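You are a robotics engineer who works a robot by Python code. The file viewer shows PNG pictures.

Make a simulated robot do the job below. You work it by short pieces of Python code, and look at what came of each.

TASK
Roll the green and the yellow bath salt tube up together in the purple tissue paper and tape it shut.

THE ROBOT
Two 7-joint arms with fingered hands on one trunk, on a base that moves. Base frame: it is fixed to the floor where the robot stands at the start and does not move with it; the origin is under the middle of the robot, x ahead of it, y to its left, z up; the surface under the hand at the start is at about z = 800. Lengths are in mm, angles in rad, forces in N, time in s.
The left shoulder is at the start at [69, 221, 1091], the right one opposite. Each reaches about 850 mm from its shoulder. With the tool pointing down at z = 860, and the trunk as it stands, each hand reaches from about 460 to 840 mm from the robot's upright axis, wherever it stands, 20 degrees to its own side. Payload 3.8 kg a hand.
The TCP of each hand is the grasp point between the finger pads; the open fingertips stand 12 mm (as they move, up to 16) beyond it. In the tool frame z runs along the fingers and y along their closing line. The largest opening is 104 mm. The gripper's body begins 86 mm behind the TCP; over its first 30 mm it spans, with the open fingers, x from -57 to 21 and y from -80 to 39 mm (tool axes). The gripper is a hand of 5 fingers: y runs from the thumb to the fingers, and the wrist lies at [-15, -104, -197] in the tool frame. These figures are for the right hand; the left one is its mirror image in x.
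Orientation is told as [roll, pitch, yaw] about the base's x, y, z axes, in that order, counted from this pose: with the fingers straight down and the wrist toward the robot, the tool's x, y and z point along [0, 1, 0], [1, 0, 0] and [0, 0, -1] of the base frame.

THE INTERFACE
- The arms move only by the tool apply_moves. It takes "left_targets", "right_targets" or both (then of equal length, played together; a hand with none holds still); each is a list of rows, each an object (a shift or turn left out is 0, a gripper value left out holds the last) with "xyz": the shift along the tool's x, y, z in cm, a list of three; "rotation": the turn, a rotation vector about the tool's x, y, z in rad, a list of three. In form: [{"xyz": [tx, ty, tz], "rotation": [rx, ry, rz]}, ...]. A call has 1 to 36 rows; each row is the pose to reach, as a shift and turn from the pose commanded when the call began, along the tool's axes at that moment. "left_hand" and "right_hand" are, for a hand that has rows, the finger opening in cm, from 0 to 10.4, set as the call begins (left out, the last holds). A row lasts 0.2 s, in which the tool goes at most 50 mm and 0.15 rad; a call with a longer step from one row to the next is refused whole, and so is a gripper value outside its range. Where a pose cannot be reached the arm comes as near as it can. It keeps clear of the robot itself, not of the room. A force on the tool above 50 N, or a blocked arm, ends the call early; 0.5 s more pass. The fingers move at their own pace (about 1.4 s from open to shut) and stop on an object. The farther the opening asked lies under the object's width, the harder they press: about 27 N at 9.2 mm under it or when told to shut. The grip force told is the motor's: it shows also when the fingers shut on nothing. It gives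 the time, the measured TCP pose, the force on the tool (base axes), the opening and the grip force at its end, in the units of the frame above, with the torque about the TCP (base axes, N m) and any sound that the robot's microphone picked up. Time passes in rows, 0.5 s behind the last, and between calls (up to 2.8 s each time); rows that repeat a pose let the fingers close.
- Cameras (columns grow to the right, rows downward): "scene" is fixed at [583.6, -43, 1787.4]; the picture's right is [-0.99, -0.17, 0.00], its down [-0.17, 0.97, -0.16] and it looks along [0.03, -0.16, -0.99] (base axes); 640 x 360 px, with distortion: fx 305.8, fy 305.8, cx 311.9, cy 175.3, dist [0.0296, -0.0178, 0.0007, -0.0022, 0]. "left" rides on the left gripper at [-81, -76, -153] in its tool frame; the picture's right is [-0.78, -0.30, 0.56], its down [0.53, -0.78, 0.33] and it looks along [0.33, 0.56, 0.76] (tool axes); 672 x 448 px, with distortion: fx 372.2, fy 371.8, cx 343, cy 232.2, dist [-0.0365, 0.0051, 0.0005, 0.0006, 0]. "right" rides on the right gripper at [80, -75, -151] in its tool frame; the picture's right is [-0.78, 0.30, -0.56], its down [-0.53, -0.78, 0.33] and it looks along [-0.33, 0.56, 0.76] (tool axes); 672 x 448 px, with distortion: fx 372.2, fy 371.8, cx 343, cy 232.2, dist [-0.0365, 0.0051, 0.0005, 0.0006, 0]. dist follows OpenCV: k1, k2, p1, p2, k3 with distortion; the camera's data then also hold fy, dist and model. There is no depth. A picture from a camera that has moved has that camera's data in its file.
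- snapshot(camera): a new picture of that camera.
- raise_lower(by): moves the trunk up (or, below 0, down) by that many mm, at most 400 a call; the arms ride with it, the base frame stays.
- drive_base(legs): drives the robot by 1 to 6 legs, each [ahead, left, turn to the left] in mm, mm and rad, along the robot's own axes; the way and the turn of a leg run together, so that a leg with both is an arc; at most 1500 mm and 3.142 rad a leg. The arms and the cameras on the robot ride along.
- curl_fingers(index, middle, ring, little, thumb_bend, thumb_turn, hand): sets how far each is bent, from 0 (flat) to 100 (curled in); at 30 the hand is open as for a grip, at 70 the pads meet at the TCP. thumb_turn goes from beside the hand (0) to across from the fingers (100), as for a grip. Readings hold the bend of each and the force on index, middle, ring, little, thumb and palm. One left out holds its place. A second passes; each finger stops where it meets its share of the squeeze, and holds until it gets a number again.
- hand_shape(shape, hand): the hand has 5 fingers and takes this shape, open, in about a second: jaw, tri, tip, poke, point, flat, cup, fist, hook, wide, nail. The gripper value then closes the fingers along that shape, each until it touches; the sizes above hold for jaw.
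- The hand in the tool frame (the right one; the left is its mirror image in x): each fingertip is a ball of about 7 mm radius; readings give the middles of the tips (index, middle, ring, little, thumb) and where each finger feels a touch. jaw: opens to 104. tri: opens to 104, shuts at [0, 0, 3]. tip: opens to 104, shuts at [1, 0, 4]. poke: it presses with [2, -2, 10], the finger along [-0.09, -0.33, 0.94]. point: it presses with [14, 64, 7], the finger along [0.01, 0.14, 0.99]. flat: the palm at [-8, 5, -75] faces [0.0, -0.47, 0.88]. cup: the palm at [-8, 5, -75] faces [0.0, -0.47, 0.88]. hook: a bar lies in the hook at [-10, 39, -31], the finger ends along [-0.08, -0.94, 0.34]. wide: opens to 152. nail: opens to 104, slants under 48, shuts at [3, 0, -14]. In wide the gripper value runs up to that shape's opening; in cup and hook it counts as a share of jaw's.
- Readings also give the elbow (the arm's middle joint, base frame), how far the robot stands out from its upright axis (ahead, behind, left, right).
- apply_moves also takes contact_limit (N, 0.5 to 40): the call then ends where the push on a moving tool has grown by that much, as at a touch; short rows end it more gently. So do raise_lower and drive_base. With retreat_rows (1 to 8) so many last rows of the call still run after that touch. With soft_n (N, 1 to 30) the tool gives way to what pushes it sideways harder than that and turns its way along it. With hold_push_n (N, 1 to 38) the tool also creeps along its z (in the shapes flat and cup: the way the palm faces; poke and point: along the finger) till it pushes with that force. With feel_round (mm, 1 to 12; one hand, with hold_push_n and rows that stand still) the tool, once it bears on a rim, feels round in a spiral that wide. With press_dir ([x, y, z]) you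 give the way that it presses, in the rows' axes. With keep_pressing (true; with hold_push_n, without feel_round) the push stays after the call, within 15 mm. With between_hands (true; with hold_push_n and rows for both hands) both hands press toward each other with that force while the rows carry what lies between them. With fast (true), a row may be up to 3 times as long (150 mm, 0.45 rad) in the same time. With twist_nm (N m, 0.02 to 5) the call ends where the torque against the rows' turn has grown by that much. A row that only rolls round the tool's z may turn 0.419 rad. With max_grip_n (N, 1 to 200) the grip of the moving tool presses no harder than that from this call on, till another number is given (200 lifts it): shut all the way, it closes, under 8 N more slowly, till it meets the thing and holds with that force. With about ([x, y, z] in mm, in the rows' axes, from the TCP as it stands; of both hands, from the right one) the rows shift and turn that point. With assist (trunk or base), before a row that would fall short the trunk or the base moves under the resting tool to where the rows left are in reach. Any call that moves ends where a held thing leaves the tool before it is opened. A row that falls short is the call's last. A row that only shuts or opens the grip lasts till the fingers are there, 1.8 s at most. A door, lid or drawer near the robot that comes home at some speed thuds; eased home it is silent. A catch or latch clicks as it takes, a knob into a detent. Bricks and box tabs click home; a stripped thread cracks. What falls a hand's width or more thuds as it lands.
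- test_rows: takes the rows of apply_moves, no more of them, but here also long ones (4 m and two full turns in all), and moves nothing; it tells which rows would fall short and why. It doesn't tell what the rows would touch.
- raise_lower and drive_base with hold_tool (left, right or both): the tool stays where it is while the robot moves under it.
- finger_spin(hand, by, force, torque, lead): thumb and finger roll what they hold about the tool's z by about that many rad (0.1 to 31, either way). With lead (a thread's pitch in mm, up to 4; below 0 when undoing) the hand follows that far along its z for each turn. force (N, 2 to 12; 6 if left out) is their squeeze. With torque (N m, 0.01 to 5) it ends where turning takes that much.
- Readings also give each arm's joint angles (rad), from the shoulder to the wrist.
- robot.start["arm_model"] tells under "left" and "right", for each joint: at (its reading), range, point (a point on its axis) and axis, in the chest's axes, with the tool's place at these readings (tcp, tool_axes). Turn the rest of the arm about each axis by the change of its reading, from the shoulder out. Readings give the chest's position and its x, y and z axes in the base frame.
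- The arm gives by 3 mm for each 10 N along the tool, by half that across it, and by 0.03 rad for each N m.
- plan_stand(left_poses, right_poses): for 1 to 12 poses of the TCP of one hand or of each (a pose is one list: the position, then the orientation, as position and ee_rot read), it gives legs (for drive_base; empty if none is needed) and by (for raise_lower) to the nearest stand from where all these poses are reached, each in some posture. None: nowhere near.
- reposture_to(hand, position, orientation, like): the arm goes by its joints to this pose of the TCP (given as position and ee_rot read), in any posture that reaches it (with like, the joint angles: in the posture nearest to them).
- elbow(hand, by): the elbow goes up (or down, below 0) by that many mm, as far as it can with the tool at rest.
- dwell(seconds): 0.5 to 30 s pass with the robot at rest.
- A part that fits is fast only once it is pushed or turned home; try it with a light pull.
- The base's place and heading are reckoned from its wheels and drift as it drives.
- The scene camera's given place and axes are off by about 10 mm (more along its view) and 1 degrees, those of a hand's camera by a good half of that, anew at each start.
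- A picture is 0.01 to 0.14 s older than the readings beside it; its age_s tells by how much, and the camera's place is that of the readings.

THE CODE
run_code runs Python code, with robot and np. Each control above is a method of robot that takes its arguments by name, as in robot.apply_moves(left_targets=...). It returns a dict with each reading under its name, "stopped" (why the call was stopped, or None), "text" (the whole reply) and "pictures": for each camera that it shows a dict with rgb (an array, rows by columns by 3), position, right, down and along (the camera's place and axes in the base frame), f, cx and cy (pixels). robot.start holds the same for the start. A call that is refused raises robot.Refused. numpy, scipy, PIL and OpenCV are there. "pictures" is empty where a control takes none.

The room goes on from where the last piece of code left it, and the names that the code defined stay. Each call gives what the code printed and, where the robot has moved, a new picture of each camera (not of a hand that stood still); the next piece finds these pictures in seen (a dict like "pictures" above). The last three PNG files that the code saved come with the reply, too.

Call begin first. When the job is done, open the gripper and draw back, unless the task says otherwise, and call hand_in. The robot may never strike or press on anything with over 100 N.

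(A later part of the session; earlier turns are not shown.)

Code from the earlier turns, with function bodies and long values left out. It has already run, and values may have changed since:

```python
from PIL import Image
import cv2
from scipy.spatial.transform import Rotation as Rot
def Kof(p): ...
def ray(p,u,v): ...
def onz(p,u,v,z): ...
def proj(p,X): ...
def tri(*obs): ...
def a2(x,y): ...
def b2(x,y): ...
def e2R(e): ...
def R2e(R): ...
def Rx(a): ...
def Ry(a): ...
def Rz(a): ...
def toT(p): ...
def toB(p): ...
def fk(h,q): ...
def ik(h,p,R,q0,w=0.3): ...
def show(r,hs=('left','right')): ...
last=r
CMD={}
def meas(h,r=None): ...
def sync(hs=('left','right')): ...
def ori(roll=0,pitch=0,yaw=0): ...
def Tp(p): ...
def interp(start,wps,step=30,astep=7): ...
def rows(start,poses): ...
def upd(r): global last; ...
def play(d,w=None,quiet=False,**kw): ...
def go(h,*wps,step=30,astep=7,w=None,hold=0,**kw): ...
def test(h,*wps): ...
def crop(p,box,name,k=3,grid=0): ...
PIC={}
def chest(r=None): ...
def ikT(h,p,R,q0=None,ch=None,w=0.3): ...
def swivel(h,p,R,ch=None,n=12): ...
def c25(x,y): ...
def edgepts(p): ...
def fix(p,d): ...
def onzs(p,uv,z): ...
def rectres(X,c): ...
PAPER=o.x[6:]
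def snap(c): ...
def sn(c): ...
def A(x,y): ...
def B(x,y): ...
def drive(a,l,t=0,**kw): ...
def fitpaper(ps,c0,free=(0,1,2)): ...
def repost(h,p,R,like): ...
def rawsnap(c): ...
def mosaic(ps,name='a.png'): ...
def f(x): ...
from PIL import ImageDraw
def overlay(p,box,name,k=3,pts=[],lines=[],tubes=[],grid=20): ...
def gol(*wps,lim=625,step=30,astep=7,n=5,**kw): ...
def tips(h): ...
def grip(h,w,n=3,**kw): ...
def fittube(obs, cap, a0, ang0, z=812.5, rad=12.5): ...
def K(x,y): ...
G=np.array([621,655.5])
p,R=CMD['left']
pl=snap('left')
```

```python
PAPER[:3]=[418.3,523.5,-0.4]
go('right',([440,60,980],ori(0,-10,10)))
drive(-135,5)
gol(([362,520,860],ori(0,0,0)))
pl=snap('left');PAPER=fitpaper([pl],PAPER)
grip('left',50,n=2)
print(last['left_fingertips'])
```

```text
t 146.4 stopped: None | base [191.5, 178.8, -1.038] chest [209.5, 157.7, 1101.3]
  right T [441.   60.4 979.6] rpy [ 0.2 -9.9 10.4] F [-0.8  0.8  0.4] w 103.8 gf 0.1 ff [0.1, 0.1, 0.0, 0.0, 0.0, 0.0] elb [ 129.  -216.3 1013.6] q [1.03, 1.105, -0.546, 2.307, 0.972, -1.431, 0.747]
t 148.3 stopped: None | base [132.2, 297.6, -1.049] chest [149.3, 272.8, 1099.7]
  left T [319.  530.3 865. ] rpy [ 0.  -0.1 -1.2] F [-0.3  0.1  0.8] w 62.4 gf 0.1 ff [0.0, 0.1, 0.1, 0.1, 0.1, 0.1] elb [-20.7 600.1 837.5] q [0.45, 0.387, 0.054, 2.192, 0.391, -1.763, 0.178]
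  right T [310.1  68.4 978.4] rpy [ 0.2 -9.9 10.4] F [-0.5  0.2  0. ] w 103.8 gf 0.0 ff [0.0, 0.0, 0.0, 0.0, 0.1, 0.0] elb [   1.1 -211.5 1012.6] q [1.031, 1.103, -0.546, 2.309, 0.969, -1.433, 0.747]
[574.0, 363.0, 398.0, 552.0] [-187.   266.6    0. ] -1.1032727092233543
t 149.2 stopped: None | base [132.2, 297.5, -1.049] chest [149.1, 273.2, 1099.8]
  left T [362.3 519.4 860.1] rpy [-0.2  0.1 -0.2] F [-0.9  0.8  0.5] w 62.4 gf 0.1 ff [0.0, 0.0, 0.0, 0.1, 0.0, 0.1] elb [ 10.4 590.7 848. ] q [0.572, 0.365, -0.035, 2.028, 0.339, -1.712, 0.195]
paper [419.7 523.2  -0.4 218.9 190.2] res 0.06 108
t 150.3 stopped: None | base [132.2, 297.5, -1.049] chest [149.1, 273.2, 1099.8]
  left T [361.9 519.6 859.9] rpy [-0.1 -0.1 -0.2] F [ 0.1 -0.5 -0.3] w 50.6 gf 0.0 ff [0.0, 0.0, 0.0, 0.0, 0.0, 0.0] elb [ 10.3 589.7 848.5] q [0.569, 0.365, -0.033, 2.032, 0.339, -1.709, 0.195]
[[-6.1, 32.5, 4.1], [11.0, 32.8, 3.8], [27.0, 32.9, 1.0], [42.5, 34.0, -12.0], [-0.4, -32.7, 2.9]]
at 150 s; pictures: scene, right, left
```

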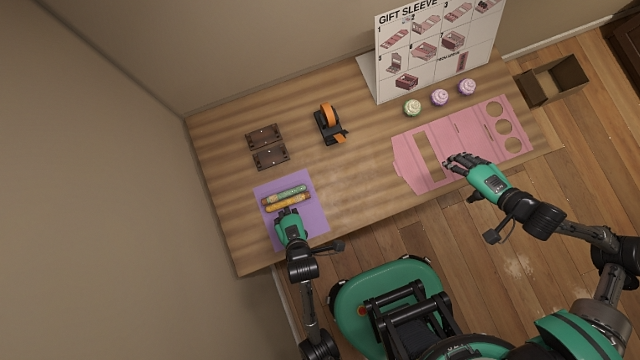

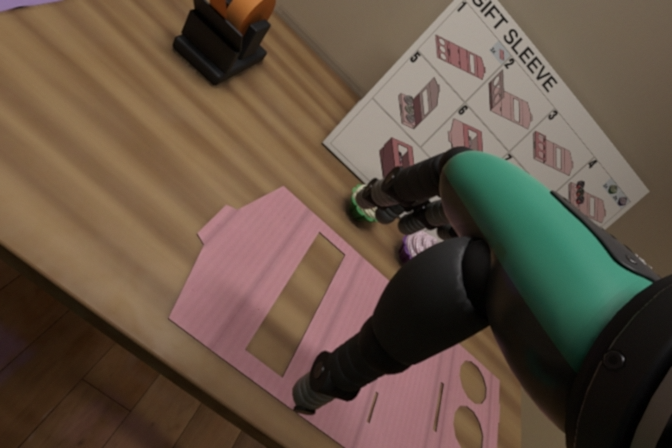

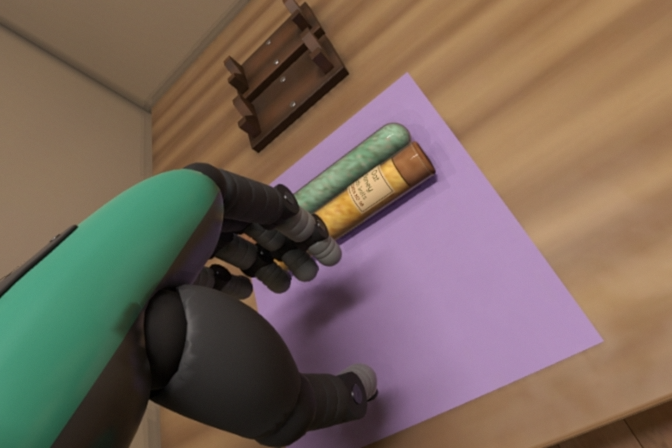

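```python
go('left',([362,520,820],ori(0,-1,0)),step=15)
go('left',([362,520,808],None),step=2,contact_limit=2)
p,R=CMD['left']
go('left',(p+[0,-1,0],None),hold=5,hold_push_n=4)
p,R=CMD['left']
go('left',(p+[0,-30,0],ori(0,-1,0)),step=5,hold_push_n=4)
print(last.get('left_touch'))
pl=snap('left');fitpaper([pl],PAPER+[0,-30,0,0,0])
```

```text
t 151.4 stopped: None | base [132.2, 297.5, -1.049] chest [149.1, 273.2, 1099.8]
  left T [361.7 520.9 820.9] rpy [ 0.2 -1.1 -0.2] F [ 0.1 -1.1 -0.2] w 50.6 gf 0.0 ff [0.0, 0.0, 0.1, 0.0, 0.0, 0.0] elb [-17.6 589.1 834.6] q [0.464, 0.36, -0.037, 2.021, 0.307, -1.581, 0.19]
TXT ["stopped in row 6 (left hand): the force on the tool changed by as much as was asked; the commanded pose now lies on the row's line, as far along as the tool got"]
t 153.0 stopped: stopped in row 6 (left hand): the force on the tool changed by as much as was asked; the commanded pose now lies on the row's line, as far along as the tool got | base [132.2, 297.5, -1.049] chest [148.9, 273.3, 1099.8]
  left T [361.8 519.9 813.5] rpy [ 0.2 -1.1 -0.2] F [-0.9 -0.   1.8] w 50.4 gf 0.0 ff [0.0, 0.0, 0.1, 0.1, 0.1, 0.1] elb [-17.7 589.2 832.3] q [0.452, 0.358, -0.038, 2.012, 0.302, -1.56, 0.19]
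t 154.3 stopped: None | base [132.2, 297.5, -1.049] chest [148.7, 274.3, 1100.3]
  left T [362.1 519.2 811.8] rpy [ 0.3 -0.9 -0.1] F [-0.4  0.8  3.1] w 50.5 gf 0.0 ff [0.0, 0.0, 0.0, 0.1, 0.1, 0.0] elb [-17.7 589.2 832.3] q [0.452, 0.358, -0.04, 2.012, 0.302, -1.562, 0.19]
t 156.1 stopped: None | base [132.2, 297.5, -1.049] chest [148.6, 274.3, 1100.3]
  left T [361.1 489.7 812.9] rpy [-0.3 -1.1  0.3] F [0.9 0.1 3.6] w 50.5 gf 0.2 ff [0.1, 0.0, 0.0, 0.1, 0.0, 0.0] elb [-13.9 576.3 831.3] q [0.468, 0.316, -0.106, 2.023, 0.239, -1.578, 0.246]
[None, None, None, None, [0.5, -12.3, 1.9]]
paper [417.9 511.1  11.2 218.9 190.2] res 0.23 94
at 156 s; pictures: scene, left
```

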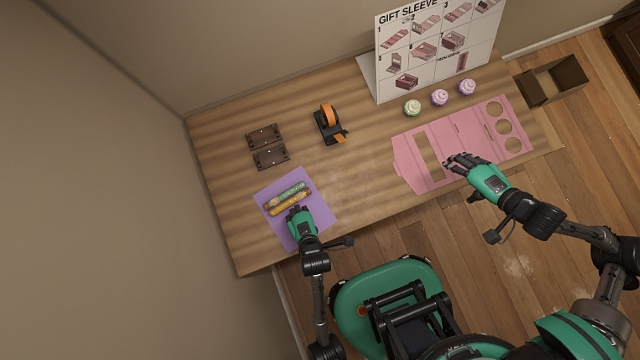

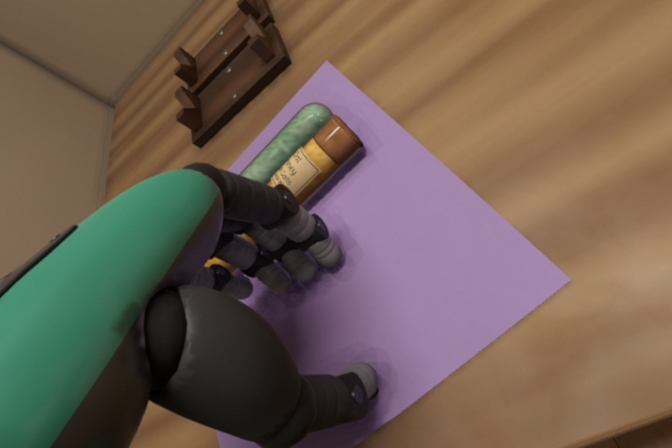

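```python
PAPER[:3]=[417.9,511.1,11.2]
p,R=CMD['left']
go('left',(p+[0,0,45],None),step=15)
def pap(a,b,z=800.5,P=None):
    P=PAPER if P is None else P
    return np.r_[P[:2],0]+Rz(P[2])@np.array([a,b,0])+[0,0,z]
c=pap(30,-4)
go('left',([c[0],c[1],860],ori(0,0,11.2)),w=100,hold=4)
go('left',([c[0],c[1],820],None),step=10,contact_limit=3)
go('left',([c[0],c[1],808],None),step=2,contact_limit=2)
p,R=CMD['left']
go('left',(p,None),hold=8,hold_push_n=6)
print(tips('left'),toT(np.array(last['left_ft_torque'])*1000),last['left_mean force'])
```

```text
t 157.0 stopped: None | base [132.2, 297.5, -1.049] chest [148.8, 274.0, 1100.3]
  left T [361.6 488.  855.7] rpy [-0.3 -1.2  0.2] F [-0.6  0.  -0.1] w 50.0 gf 0.2 ff [0.1, 0.1, 0.0, 0.0, 0.0, 0.1] elb [ 10.4 577.4 843.6] q [0.56, 0.318, -0.099, 2.056, 0.265, -1.698, 0.25]
t 158.7 stopped: None | base [132.2, 297.5, -1.049] chest [148.9, 273.9, 1100.3]
  left T [448.3 512.5 855.7] rpy [ 0.1 -0.2 10.8] F [-0.1  0.3 -0.7] w 96.4 gf 0.2 ff [0.0, 0.0, 0.0, 0.0, 0.1, 0.0] elb [ 71.  561.  877.7] q [0.815, 0.267, -0.155, 1.667, 0.136, -1.614, 0.332]
t 160.8 stopped: None | base [132.2, 297.5, -1.049] chest [148.8, 274.1, 1100.3]
  left T [448.6 511.6 817.1] rpy [ 0.1 -0.2 10.8] F [ 0.2 -1.   1. ] w 96.4 gf 0.0 ff [0.0, 0.0, 0.0, 0.0, 0.1, 0.1] elb [ 56.2 559.  865.6] q [0.744, 0.265, -0.159, 1.644, 0.122, -1.52, 0.342]
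TXT ["stopped in row 6 (left hand): the force on the tool changed by as much as was asked; the commanded pose now lies on the row's line, as far along as the tool got"]
t 162.5 stopped: stopped in row 6 (left hand): the force on the tool changed by as much as was asked; the commanded pose now lies on the row's line, as far along as the tool got | base [132.2, 297.5, -1.049] chest [148.7, 274.2, 1100.3]
  left T [449.6 512.4 812.1] rpy [-0.  -0.5 10.8] F [ 0.7 -0.1  0.8] w 96.3 gf 0.2 ff [0.0, 0.1, 0.1, 0.1, 0.0, 0.0] elb [ 49.3 559.3 863.7] q [0.735, 0.265, -0.161, 1.639, 0.119, -1.504, 0.344]
t 164.8 stopped: None | base [132.2, 297.5, -1.049] chest [148.0, 274.9, 1100.3]
  left T [448.1 511.5 810.8] rpy [ 0.  -0.7 10.9] F [-1.3 -0.2  7.9] w 92.9 gf 0.1 ff [0.0, 0.0, 0.0, 0.0, 0.1, 0.0] elb [ 48.4 560.2 861.8] q [0.728, 0.265, -0.159, 1.641, 0.119, -1.496, 0.346]
[[504.7 516.6 808.2]
 [501.5 533.3 808. ]
 [498.9 549.3 811.9]
 [494.4 564.8 829.1]
 [395.7 500.2 807.9]] [  80.5 -118.4   10. ] [-0.44, 0.5, 5.3]
at 165 s; pictures: scene, left
```

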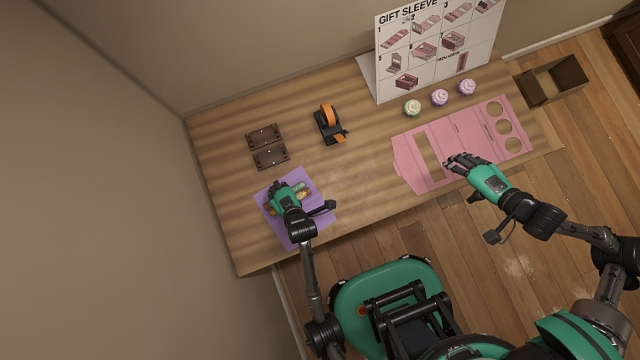

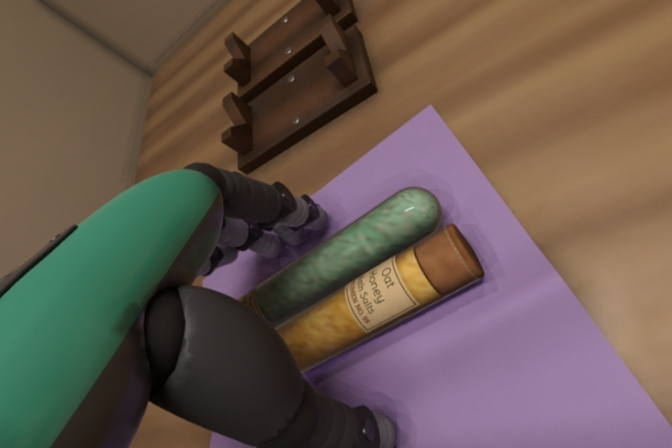

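```python
go('left',([440,480,811],ori(0,-0.5,-0.3)),step=5,astep=2,hold_push_n=6)
pl=snap('left');fitpaper([pl],[410,484,0,219,190])
p,R=CMD['left']
go('left',([430,400,p[2]],ori(0,-0.5,-0.3)),step=6,astep=2,hold_push_n=6)
pl=snap('left');fitpaper([pl],[400,404,0,219,190])
```

```text
t 168.7 stopped: None | base [132.2, 297.5, -1.049] chest [148.4, 274.7, 1100.2]
  left T [441.4 481.4 812.1] rpy [-0.  -0.6 -0. ] F [0.2 1.5 5.7] w 89.7 gf 0.0 ff [0.0, 0.0, 0.0, 0.0, 0.1, 0.1] elb [ 47.2 556.4 862.2] q [0.714, 0.267, -0.182, 1.674, 0.225, -1.48, 0.215]
paper [433.6 490.2   4.  219.  190. ] res 0.28 82
t 172.2 stopped: None | base [132.2, 297.5, -1.049] chest [148.4, 274.9, 1100.2]
  left T [430.1 400.8 811. ] rpy [-0.1 -0.7 -0.2] F [-0.2  0.9  6.1] w 91.8 gf 0.1 ff [0.0, 0.0, 0.1, 0.0, 0.0, 0.0] elb [ 52.1 521.8 854.3] q [0.723, 0.152, -0.314, 1.702, 0.096, -1.52, 0.337]
paper [422.4 413.7   0.6 219.  190. ] res 0.45 81
at 172 s; pictures: scene, left
```

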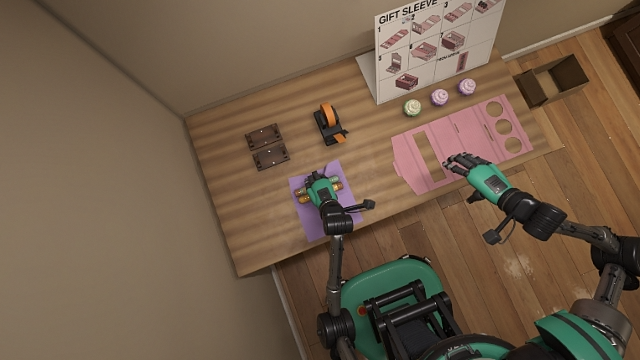

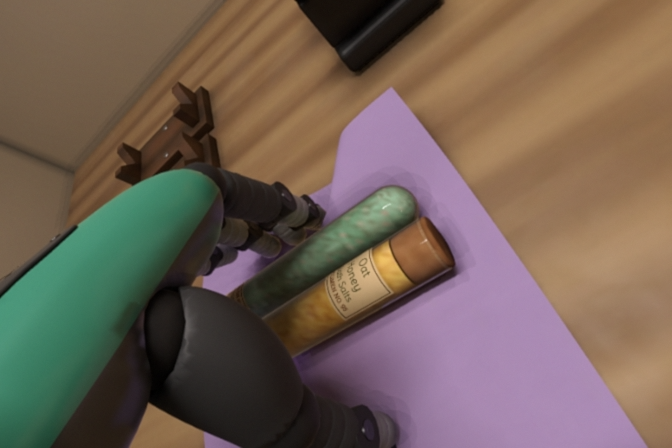

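```python
crop(sn('left'),(250,60,520,330),'b.png',4,20)
p,R=CMD['left']
go('left',(p+[0,0,20],None),step=5)
go('left',([380,450,900],ori(0,-10,0)))
pl=snap('left');crop(pl,(250,30,672,448),'a.png',2.6,20)
```

```text
t 174.6 stopped: None | base [132.2, 297.5, -1.049] chest [149.4, 274.5, 1100.7]
  left T [429.8 398.4 828.9] rpy [-0.3  0.1 -0.3] F [0.5 0.1 0.7] w 96.1 gf 0.0 ff [0.0, 0.0, 0.0, 0.1, 0.0, 0.1] elb [ 64.2 540.3 865.4] q [0.787, 0.222, -0.375, 1.709, 0.182, -1.566, 0.401]
t 175.9 stopped: None | base [132.2, 297.6, -1.049] chest [149.5, 274.6, 1100.7]
  left T [380.4 448.6 897.9] rpy [-0.1 -9.3 -0.4] F [ 0.5 -0.2  0.1] w 96.1 gf 0.1 ff [0.1, 0.0, 0.1, 0.0, 0.0, 0.1] elb [ 30.  581.  855.8] q [0.653, 0.354, -0.239, 2.093, 0.232, -1.644, 0.38]
at 176 s; pictures: scene, left, b.png, a.png
```

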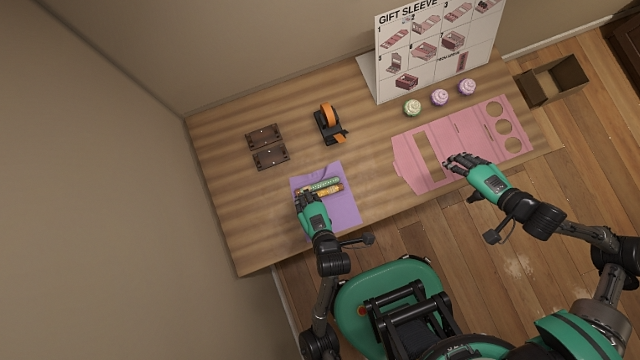

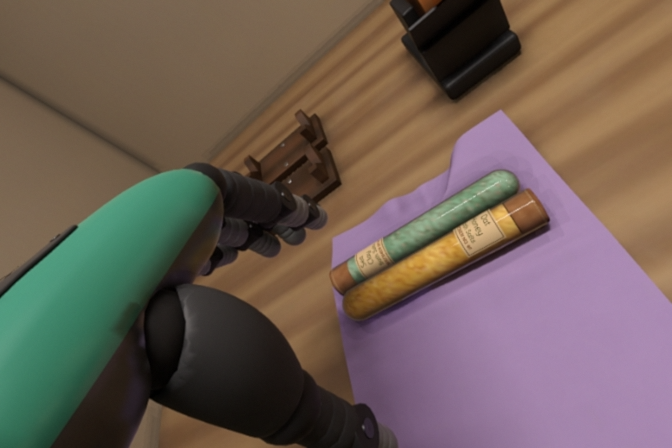

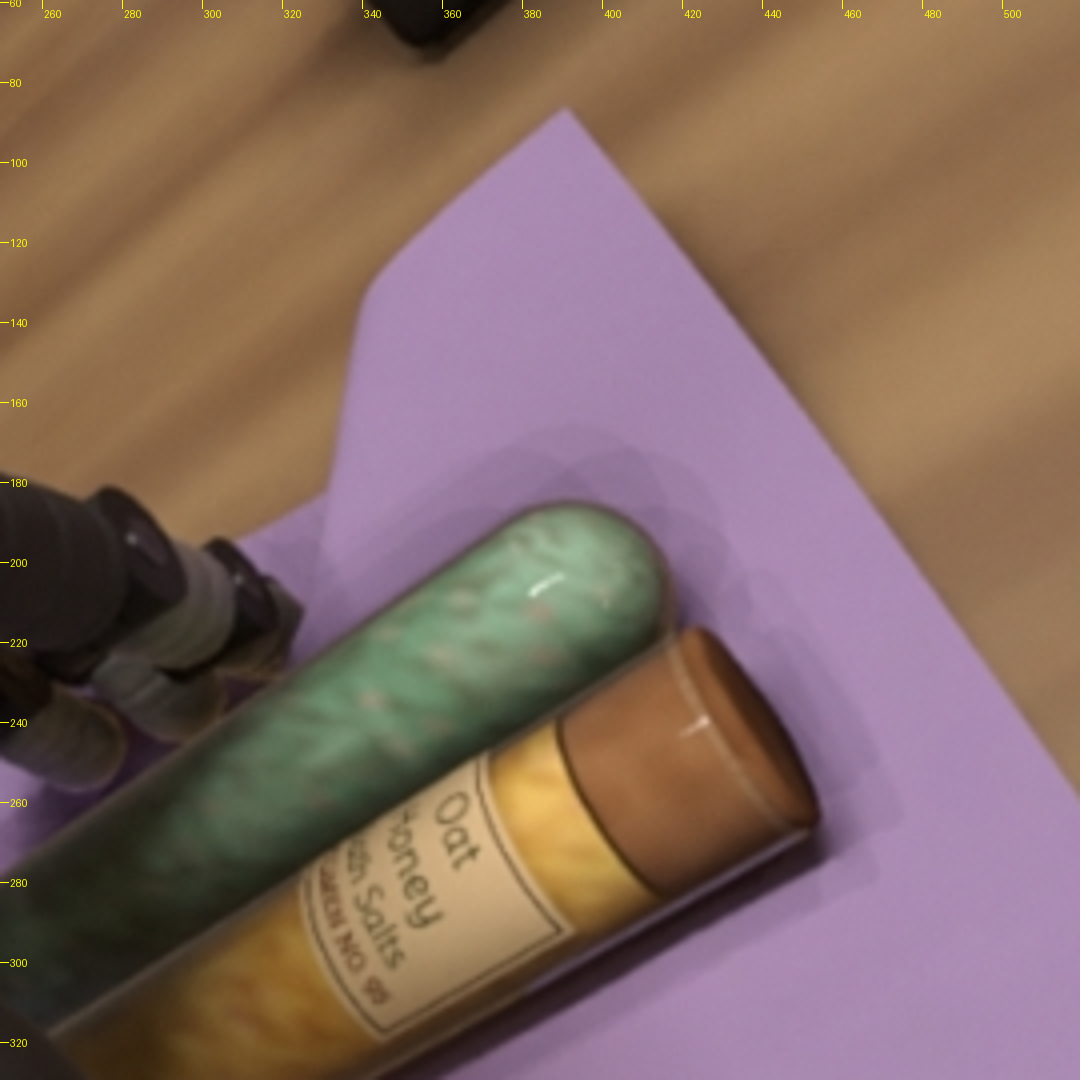

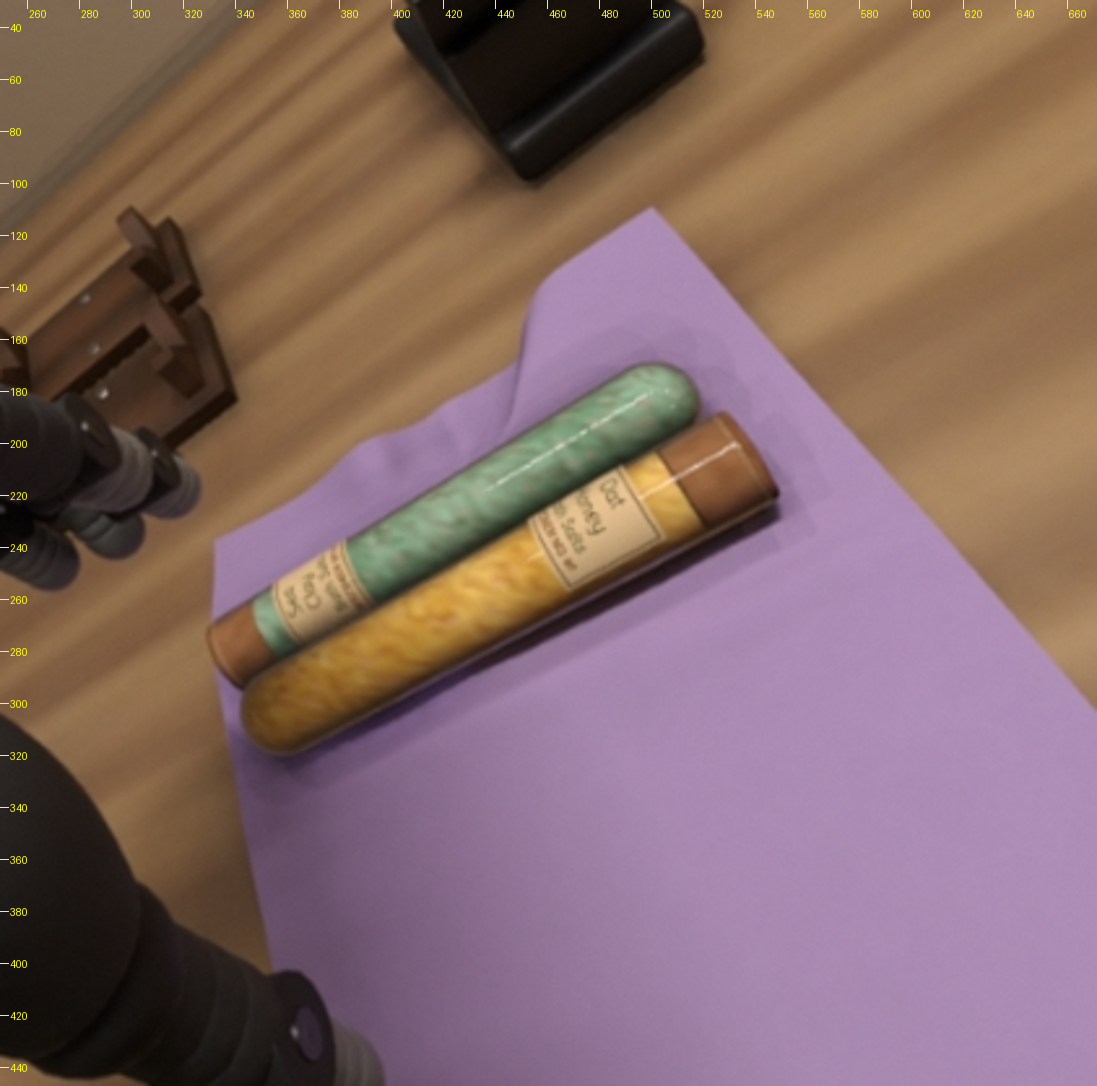

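```python
PIC['w1']=pl
gol(([350,580,930],ori(0,-10,-20)))
PIC['w2']=snap('left')
go('right',([380,150,950],ori(0,-10,30)),([400,280,900],ori(0,-15,50)))
PIC['w3']=snap('right')
def topview(p,name,u0=260,u1=580,v0=200,v1=560,k=3,z=800.5,ret=False):
    U,V=np.meshgrid(np.arange(u1,u0,-1/k),np.arange(v1,v0,-1/k),indexing='ij')
    X=np.stack([U.ravel(),V.ravel(),np.full(U.size,z)],1)
    c=(X-p['position'])@np.array([p['right'],p['down'],p['along']]).T
    x=c[:,0]/c[:,2];y=c[:,1]/c[:,2];r2=x*x+y*y;d=p['dist']
    f=1+d[0]*r2+d[1]*r2*r2
    xd=x*f+2*d[2]*x*y+d[3]*(r2+2*x*x);yd_=y*f+d[2]*(r2+2*y*y)+2*d[3]*x*y
    mx=(xd*p['f']+p['cx']);my=(yd_*p['fy']+p['cy']);bad=(c[:,2]<=0)|(r2>2.2);mx[bad]=-9
    im=Image.fromarray(cv2.remap(p['rgb'],mx.reshape(U.shape).astype('f4'),my.reshape(U.shape).astype('f4'),cv2.INTER_CUBIC))
    dr=ImageDraw.Draw(im)
    for u in range(-(-u0//20)*20,u1,20):
        y=(u1-u)*k;dr.text((2,y-5),str(u),fill='yellow')
        for v in range(-(-v0//20)*20,v1,20):
            x=(v1-v)*k;dr.ellipse([x-1,y-1,x+1,y+1],fill='yellow')
    for v in range(-(-v0//20)*20,v1,20): dr.text(((v1-v)*k-8,2),str(v),fill='yellow')
    if ret: return im
    im.save(name)
topview(PIC['w2'],'a.png');topview(PIC['w3'],'b.png')
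```

```text
elbow tucked [ 23.7 541.  840.8]
t 178.2 stopped: None | base [132.2, 297.5, -1.049] chest [148.3, 274.1, 1101.5]
  left T [351.2 580.3 928.5] rpy [ -0.4  -9.1 -20. ] F [-1.2  0.6 -0.4] w 96.1 gf 0.2 ff [0.0, 0.0, 0.0, 0.0, 0.0, 0.1] elb [ 15.4 606.5 858.3] q [0.607, 0.403, 0.288, 2.026, 0.728, -1.74, -0.257]
t 180.5 stopped: None | base [132.2, 297.5, -1.049] chest [149.5, 273.1, 1100.6]
  right T [402.4 279.4 900.2] rpy [ -0.3 -14.7  49.9] F [-1.1 -0.1  0.2] w 103.8 gf 0.2 ff [0.1, 0.1, 0.1, 0.0, 0.0, 0.1] elb [102.  -72.9 952. ] q [1.148, 0.485, -0.862, 1.719, 1.002, -1.072, 0.038]
at 180 s; pictures: scene, right, left, a.png, b.png
```

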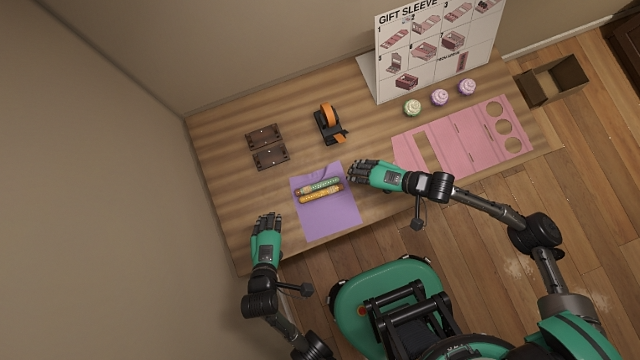

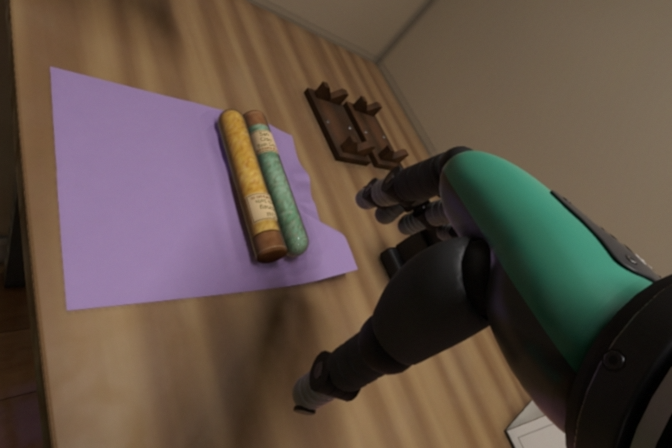

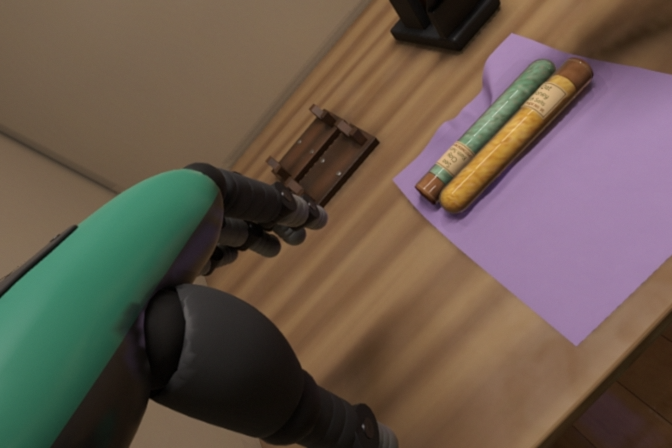

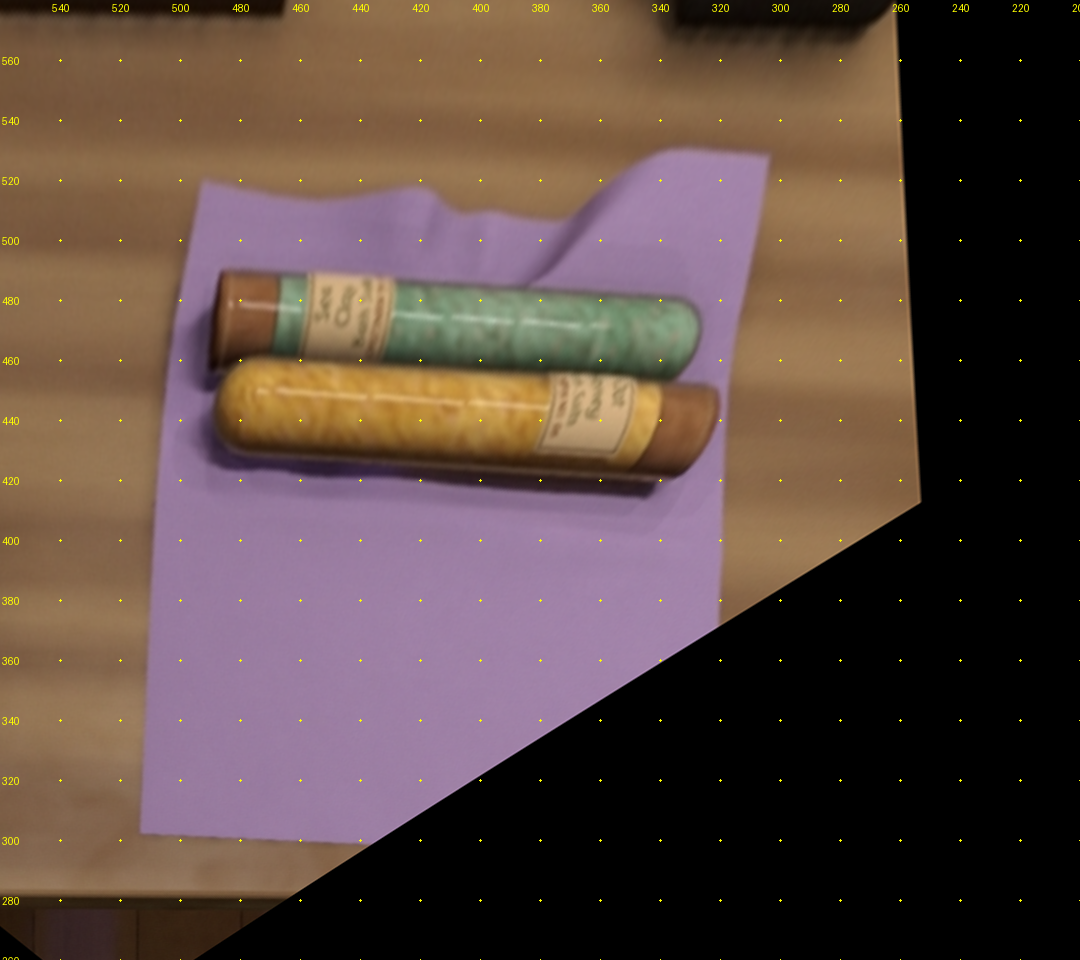

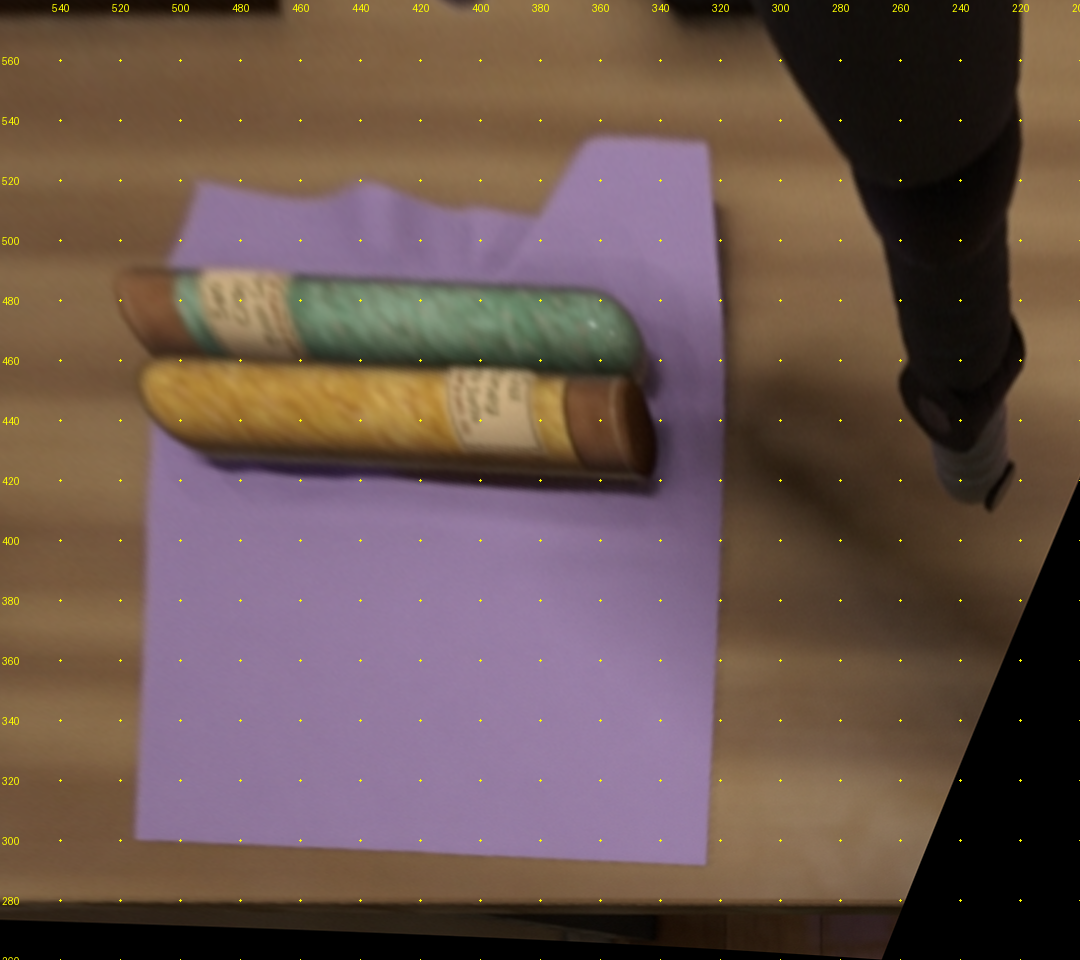

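```python
def shape(h,sh):
    r=upd(robot.hand_shape(shape=sh,hand=h));print(h,sh,r[h+'_bend'],r[h+'_fingertips']);return r
def curl(h,**kw):
    r=upd(robot.curl_fingers(hand=h,**kw));print(h,r[h+'_bend'],r[h+'_fingertips'],r[h+'_finger forces'],r['stopped']);return r
go('right',([400,200,910],ori(0,-25,55)))
gol(([340,440,920],ori(0,-28,0)))
shape('left','flat')
print(tips('left'),meas('left')[0])
pr=snap('right');crop(pr,(0,0,400,300),'a.png',3,20)
```

```text
t 181.6 stopped: None | base [132.2, 297.5, -1.049] chest [148.7, 274.1, 1099.5]
  right T [400.1 198.9 911.1] rpy [ -0.2 -25.   54.8] F [-0.2 -0.1  0. ] w 103.8 gf 0.0 ff [0.1, 0.0, 0.0, 0.0, 0.0, 0.0] elb [  54.6 -135.9  944.7] q [0.99, 0.733, -0.695, 1.798, 1.346, -0.88, -0.311]
t 183.1 stopped: None | base [132.2, 297.5, -1.049] chest [148.2, 274.2, 1101.6]
  left T [341.2 439.9 919.2] rpy [ -0.1 -27.   -0.1] F [ 0.7 -0.3 -0.7] w 96.1 gf 0.0 ff [0.0, 0.0, 0.1, 0.1, 0.1, 0.0] elb [-51.6 548.1 812.8] q [0.326, 0.22, -0.175, 2.402, -0.038, -1.393, 0.291]
left flat [2.0, 2.0, 2.0, 1.0, 33.0, 9.0] [[-10.2, 92.3, -19.6], [11.0, 102.9, -14.4], [32.0, 96.1, -21.8], [54.0, 75.0, -34.8], [-47.1, 53.1, -45.0]]
[[414.6 429.8 978.6]
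 [426.5 451.  978.7]
 [417.1 472.  982.2]
 [392.5 494.1 984.1]
 [368.1 393.  983.5]] [341.3 440.1 919.2]
at 184 s; pictures: scene, right, left, a.png
```

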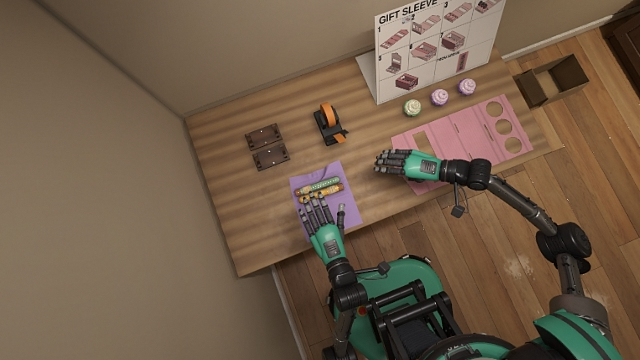

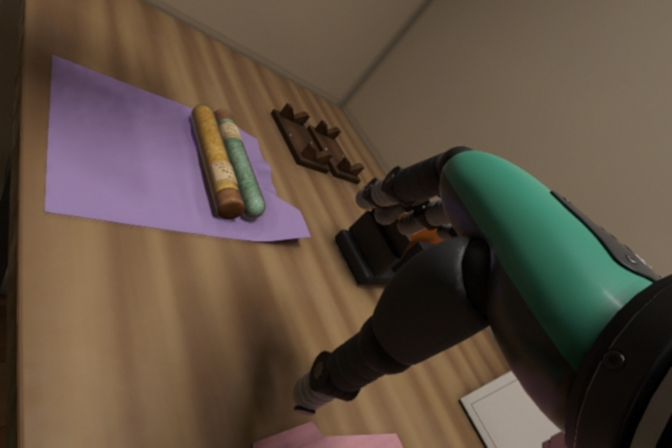

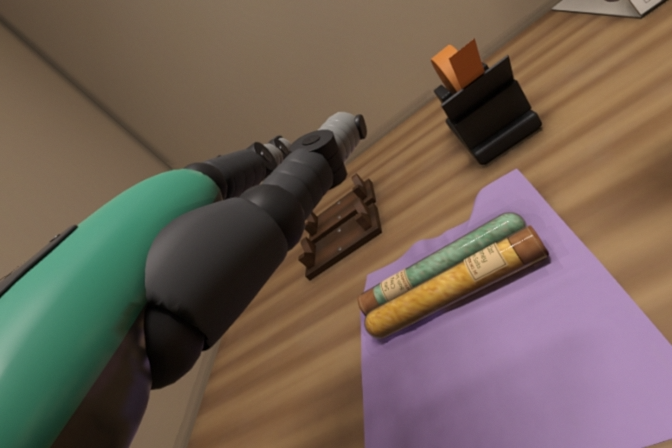

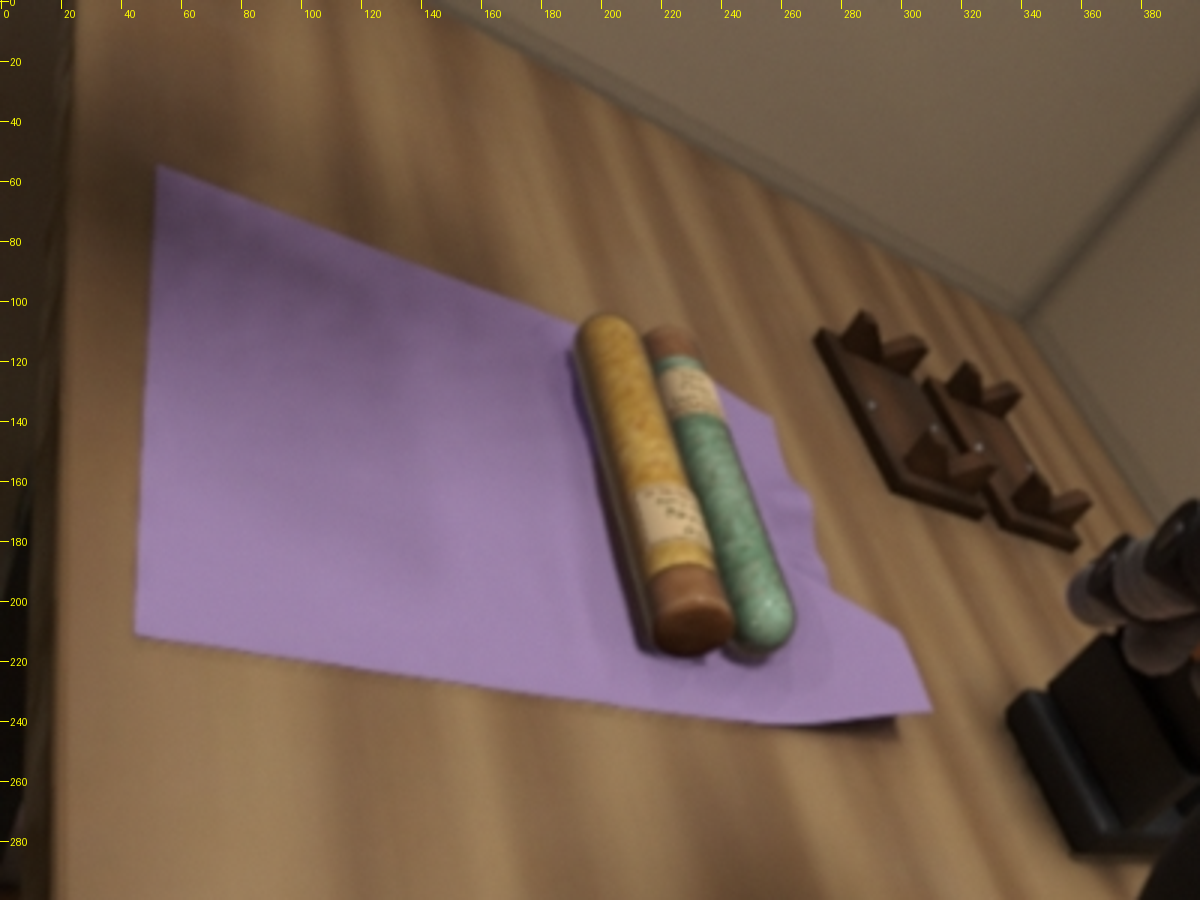

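```python
def resync(h,k=0.6):
    if np.linalg.norm(last[h+'_contact_force'])>2.0: return
    p,R=meas(h);p0,Ra=CMD[h]
    CMD[h]=(p0+k*(p-p0),Rot.from_rotvec(k*Rot.from_matrix(R@Ra.T).as_rotvec()).as_matrix()@Ra)
def camR(h,p,R):
    m=np.array([1 if h=='right' else -1,1,1])
    return p+R@(np.array([80,-75,-151])*m)
def lookpose(h,cam,R): 
    return np.array(cam,float)-camR(h,np.zeros(3),R)
sync()
gol(([390,405,830],ori(0,-27,-2.3)))
go('left',([390,405,792],None),step=6,contact_limit=2)
print(tips('left'))
Rr=ori(0,-55,75);pr_=lookpose('right',[400,130,880],Rr);print(pr_,np.array(last['right_fingertips'])@Rr.T+pr_,ikT('right',pr_,Rr)[1:])
```

```text
t 185.3 stopped: None | base [132.2, 297.5, -1.049] chest [147.8, 274.1, 1101.9]
  left T [391.2 403.8 830.7] rpy [ -0.1 -27.   -2.2] F [-0.3  0.2  0.8] w 0.0 gf 0.1 ff [0.0, 0.0, 0.0, 0.0, 0.1, 0.0] elb [-58.7 543.3 811.5] q [0.298, 0.213, -0.288, 2.115, -0.131, -1.079, 0.382]
t 187.2 stopped: None | base [132.2, 297.5, -1.049] chest [147.9, 274.2, 1101.9]
  left T [390.  404.5 790.8] rpy [ -0.2 -26.9  -2.6] F [0.8 0.8 0.1] w 0.0 gf 0.0 ff [0.1, 0.0, 0.0, 0.0, 0.0, 0.0] elb [-79.6 546.  806.4] q [0.236, 0.22, -0.291, 2.053, -0.155, -0.956, 0.403]
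[[463.1 390.7 850.7]
 [474.7 411.2 852.2]
 [466.5 433.8 856. ]
 [444.  457.1 857.3]
 [417.1 362.  859.1]]
[520.4 270.3 854.8] [[524.  306.5 901. ]
 [540.7 303.5 900.8]
 [556.1 296.3 902.8]
 [566.9 275.8 911.9]
 [511.8 239.  805.4]] (np.float64(9.334683511512374), array([[-121.8,  115.5, 1094. ],
       [-122.7,   46.5, 1094. ],
       [ -42.6,   41.6, 1058.8],
       [ 154.1,   50.1,  996.4],
       [ 250.4,   38. ,  946.8],
       [ 464.6,   54.2,  886.9],
       [ 480.6,  106.9,  888.3]]))
at 187 s; pictures: scene, left
```

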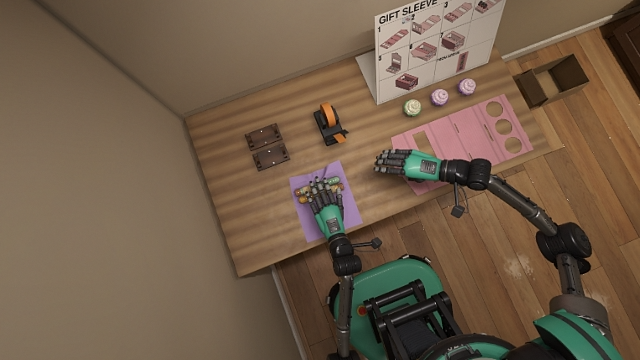

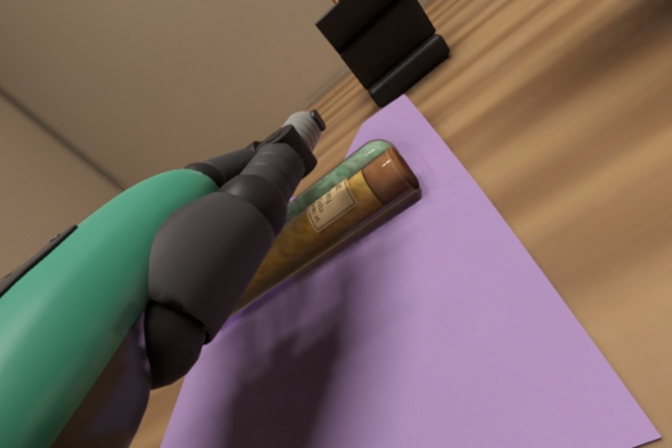

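```python
shape('right','fist')
Rr=ori(0,-50,80);pr_=lookpose('right',[385,90,885],Rr);print(pr_,ikT('right',pr_,Rr)[1:])
go('right',(pr_+[0,0,40],Rr));resync('right')
go('right',(pr_,Rr),step=8,contact_limit=3)
pr=snap('right');crop(pr,(0,100,400,400),'a.png',3,20)
```

```text
right fist [98.0, 98.0, 98.0, 96.0, 89.0, 65.0] [[5.4, -6.4, -53.8], [-9.4, -8.1, -55.2], [-24.2, -9.5, -58.7], [-36.9, -11.1, -60.3], [19.0, 20.6, -19.6]]
[492.2 237.5 845.4] (np.float64(2.1550086657934178), array([[-122. ,  115.5, 1094. ],
       [-122.8,   46.5, 1094. ],
       [ -42.6,   36.3, 1060.1],
       [ 154.7,   33.9,  999.2],
       [ 251. ,   15.1,  951.7],
       [ 466.1,   20.3,  893.2],
       [ 476.1,   74.3,  890.2]]))
t 190.7 stopped: None | base [132.2, 297.6, -1.049] chest [148.2, 274.3, 1101.1]
  right T [492.3 237.6 885.4] rpy [ -0.1 -50.4  80.5] F [ 0.2 -0.  -0.2] w 95.7 gf 0.0 ff [0.0, 0.0, 0.0, 0.0, 0.0, 0.0] elb [142.3  10.4 974.9] q [1.271, 0.159, -0.471, 0.511, 2.019, -1.332, -1.613]
t 192.8 stopped: None | base [132.2, 297.5, -1.049] chest [149.0, 274.4, 1098.5]
  right T [490.3 236.9 845.4] rpy [  0.1 -50.1  80. ] F [-0.3  0.1 -1.2] w 95.7 gf 0.1 ff [0.0, 0.0, 0.0, 0.0, 0.0, 0.1] elb [152.3  33.8 993. ] q [1.361, 0.086, -0.525, 0.199, 2.091, -1.388, -1.808]
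at 193 s; pictures: scene, right, a.png
```

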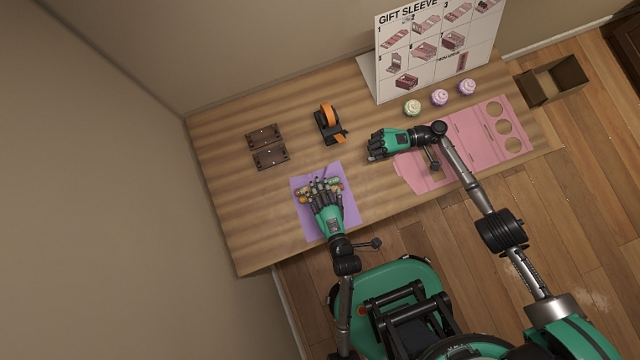

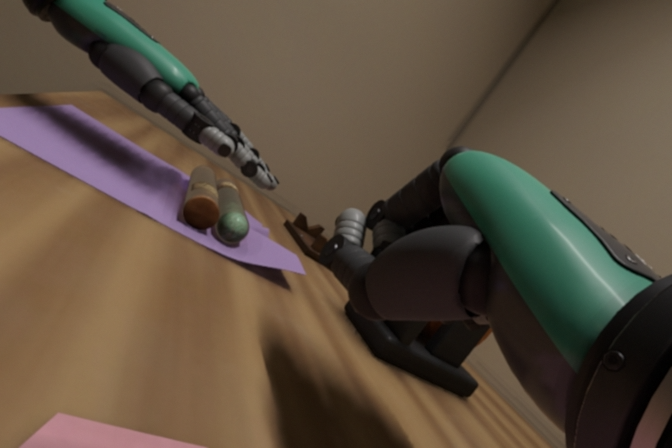

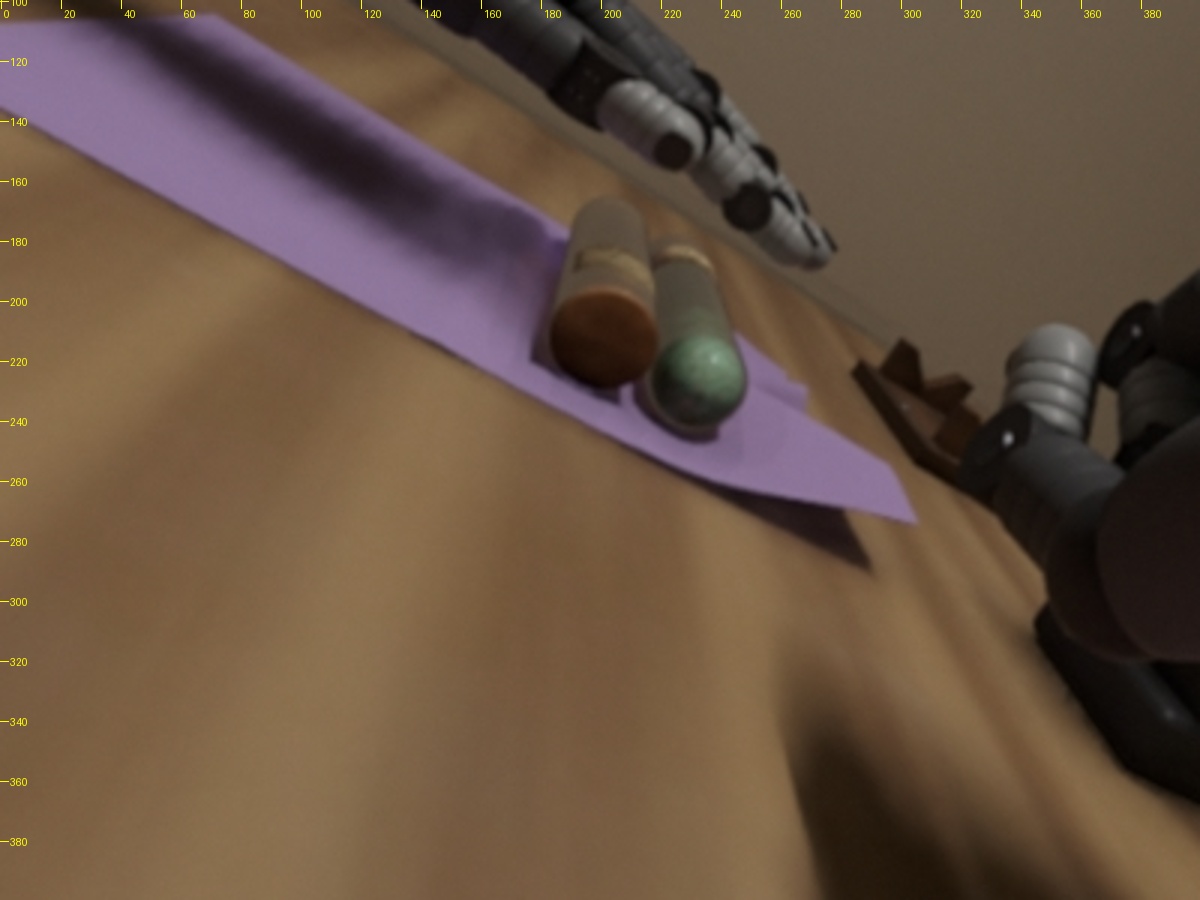

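```python
def warp(p,X,shp):
    c=(X-p['position'])@np.array([p['right'],p['down'],p['along']]).T
    x=c[:,0]/c[:,2];y=c[:,1]/c[:,2];r2=x*x+y*y;d=p['dist']
    f=1+d[0]*r2+d[1]*r2*r2
    xd=x*f+2*d[2]*x*y+d[3]*(r2+2*x*x);yd_=y*f+d[2]*(r2+2*y*y)+2*d[3]*x*y
    mx=(xd*p['f']+p['cx']);my=(yd_*p['fy']+p['cy']);bad=(c[:,2]<=0)|(r2>2.2);mx[bad]=-9
    return cv2.remap(p['rgb'],mx.reshape(shp).astype('f4'),my.reshape(shp).astype('f4'),cv2.INTER_CUBIC)
def sideview(p,name=None,v=415,u0=240,u1=540,z0=780,z1=920,k=4,gam=0.75,pts=()):
    Z,U=np.meshgrid(np.arange(z1,z0,-1/k),np.arange(u0,u1,1/k),indexing='ij')
    a=warp(p,np.stack([U.ravel(),np.full(U.size,v),Z.ravel()],1),U.shape)
    im=Image.fromarray((255*(a/255.)**gam).astype('u1'));dr=ImageDraw.Draw(im)
    for z in range(-(-z0//10)*10,z1,10):
        y=(z1-z)*k
        if z%20==0: dr.text((2,y-5),str(z),fill='yellow')
        for u in range(-(-u0//10)*10,u1,10):
            x=(u-u0)*k;dr.point([x,y],fill='yellow')
            if u%20==0 and z%20==0: dr.ellipse([x-1,y-1,x+1,y+1],fill='yellow')
    for u in range(-(-u0//20)*20,u1,20): dr.text(((u-u0)*k-8,2),str(u),fill='yellow')
    for X in pts:
        o=p['position'];Y=o+(X-o)*(v-o[1])/(X[1]-o[1]);x=(Y[0]-u0)*k;y=(z1-Y[2])*k;dr.ellipse([x-3,y-3,x+3,y+3],outline='red')
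    if name: im.save(name)
    return im
def stack(ims,name):
    Image.fromarray(np.vstack([np.array(i) for i in ims])).save(name)
stack([sideview(pr,v=412,pts=tips('left')),sideview(pr,v=342)],'a.png')
```

```text
at 193 s; pictures: a.png
```

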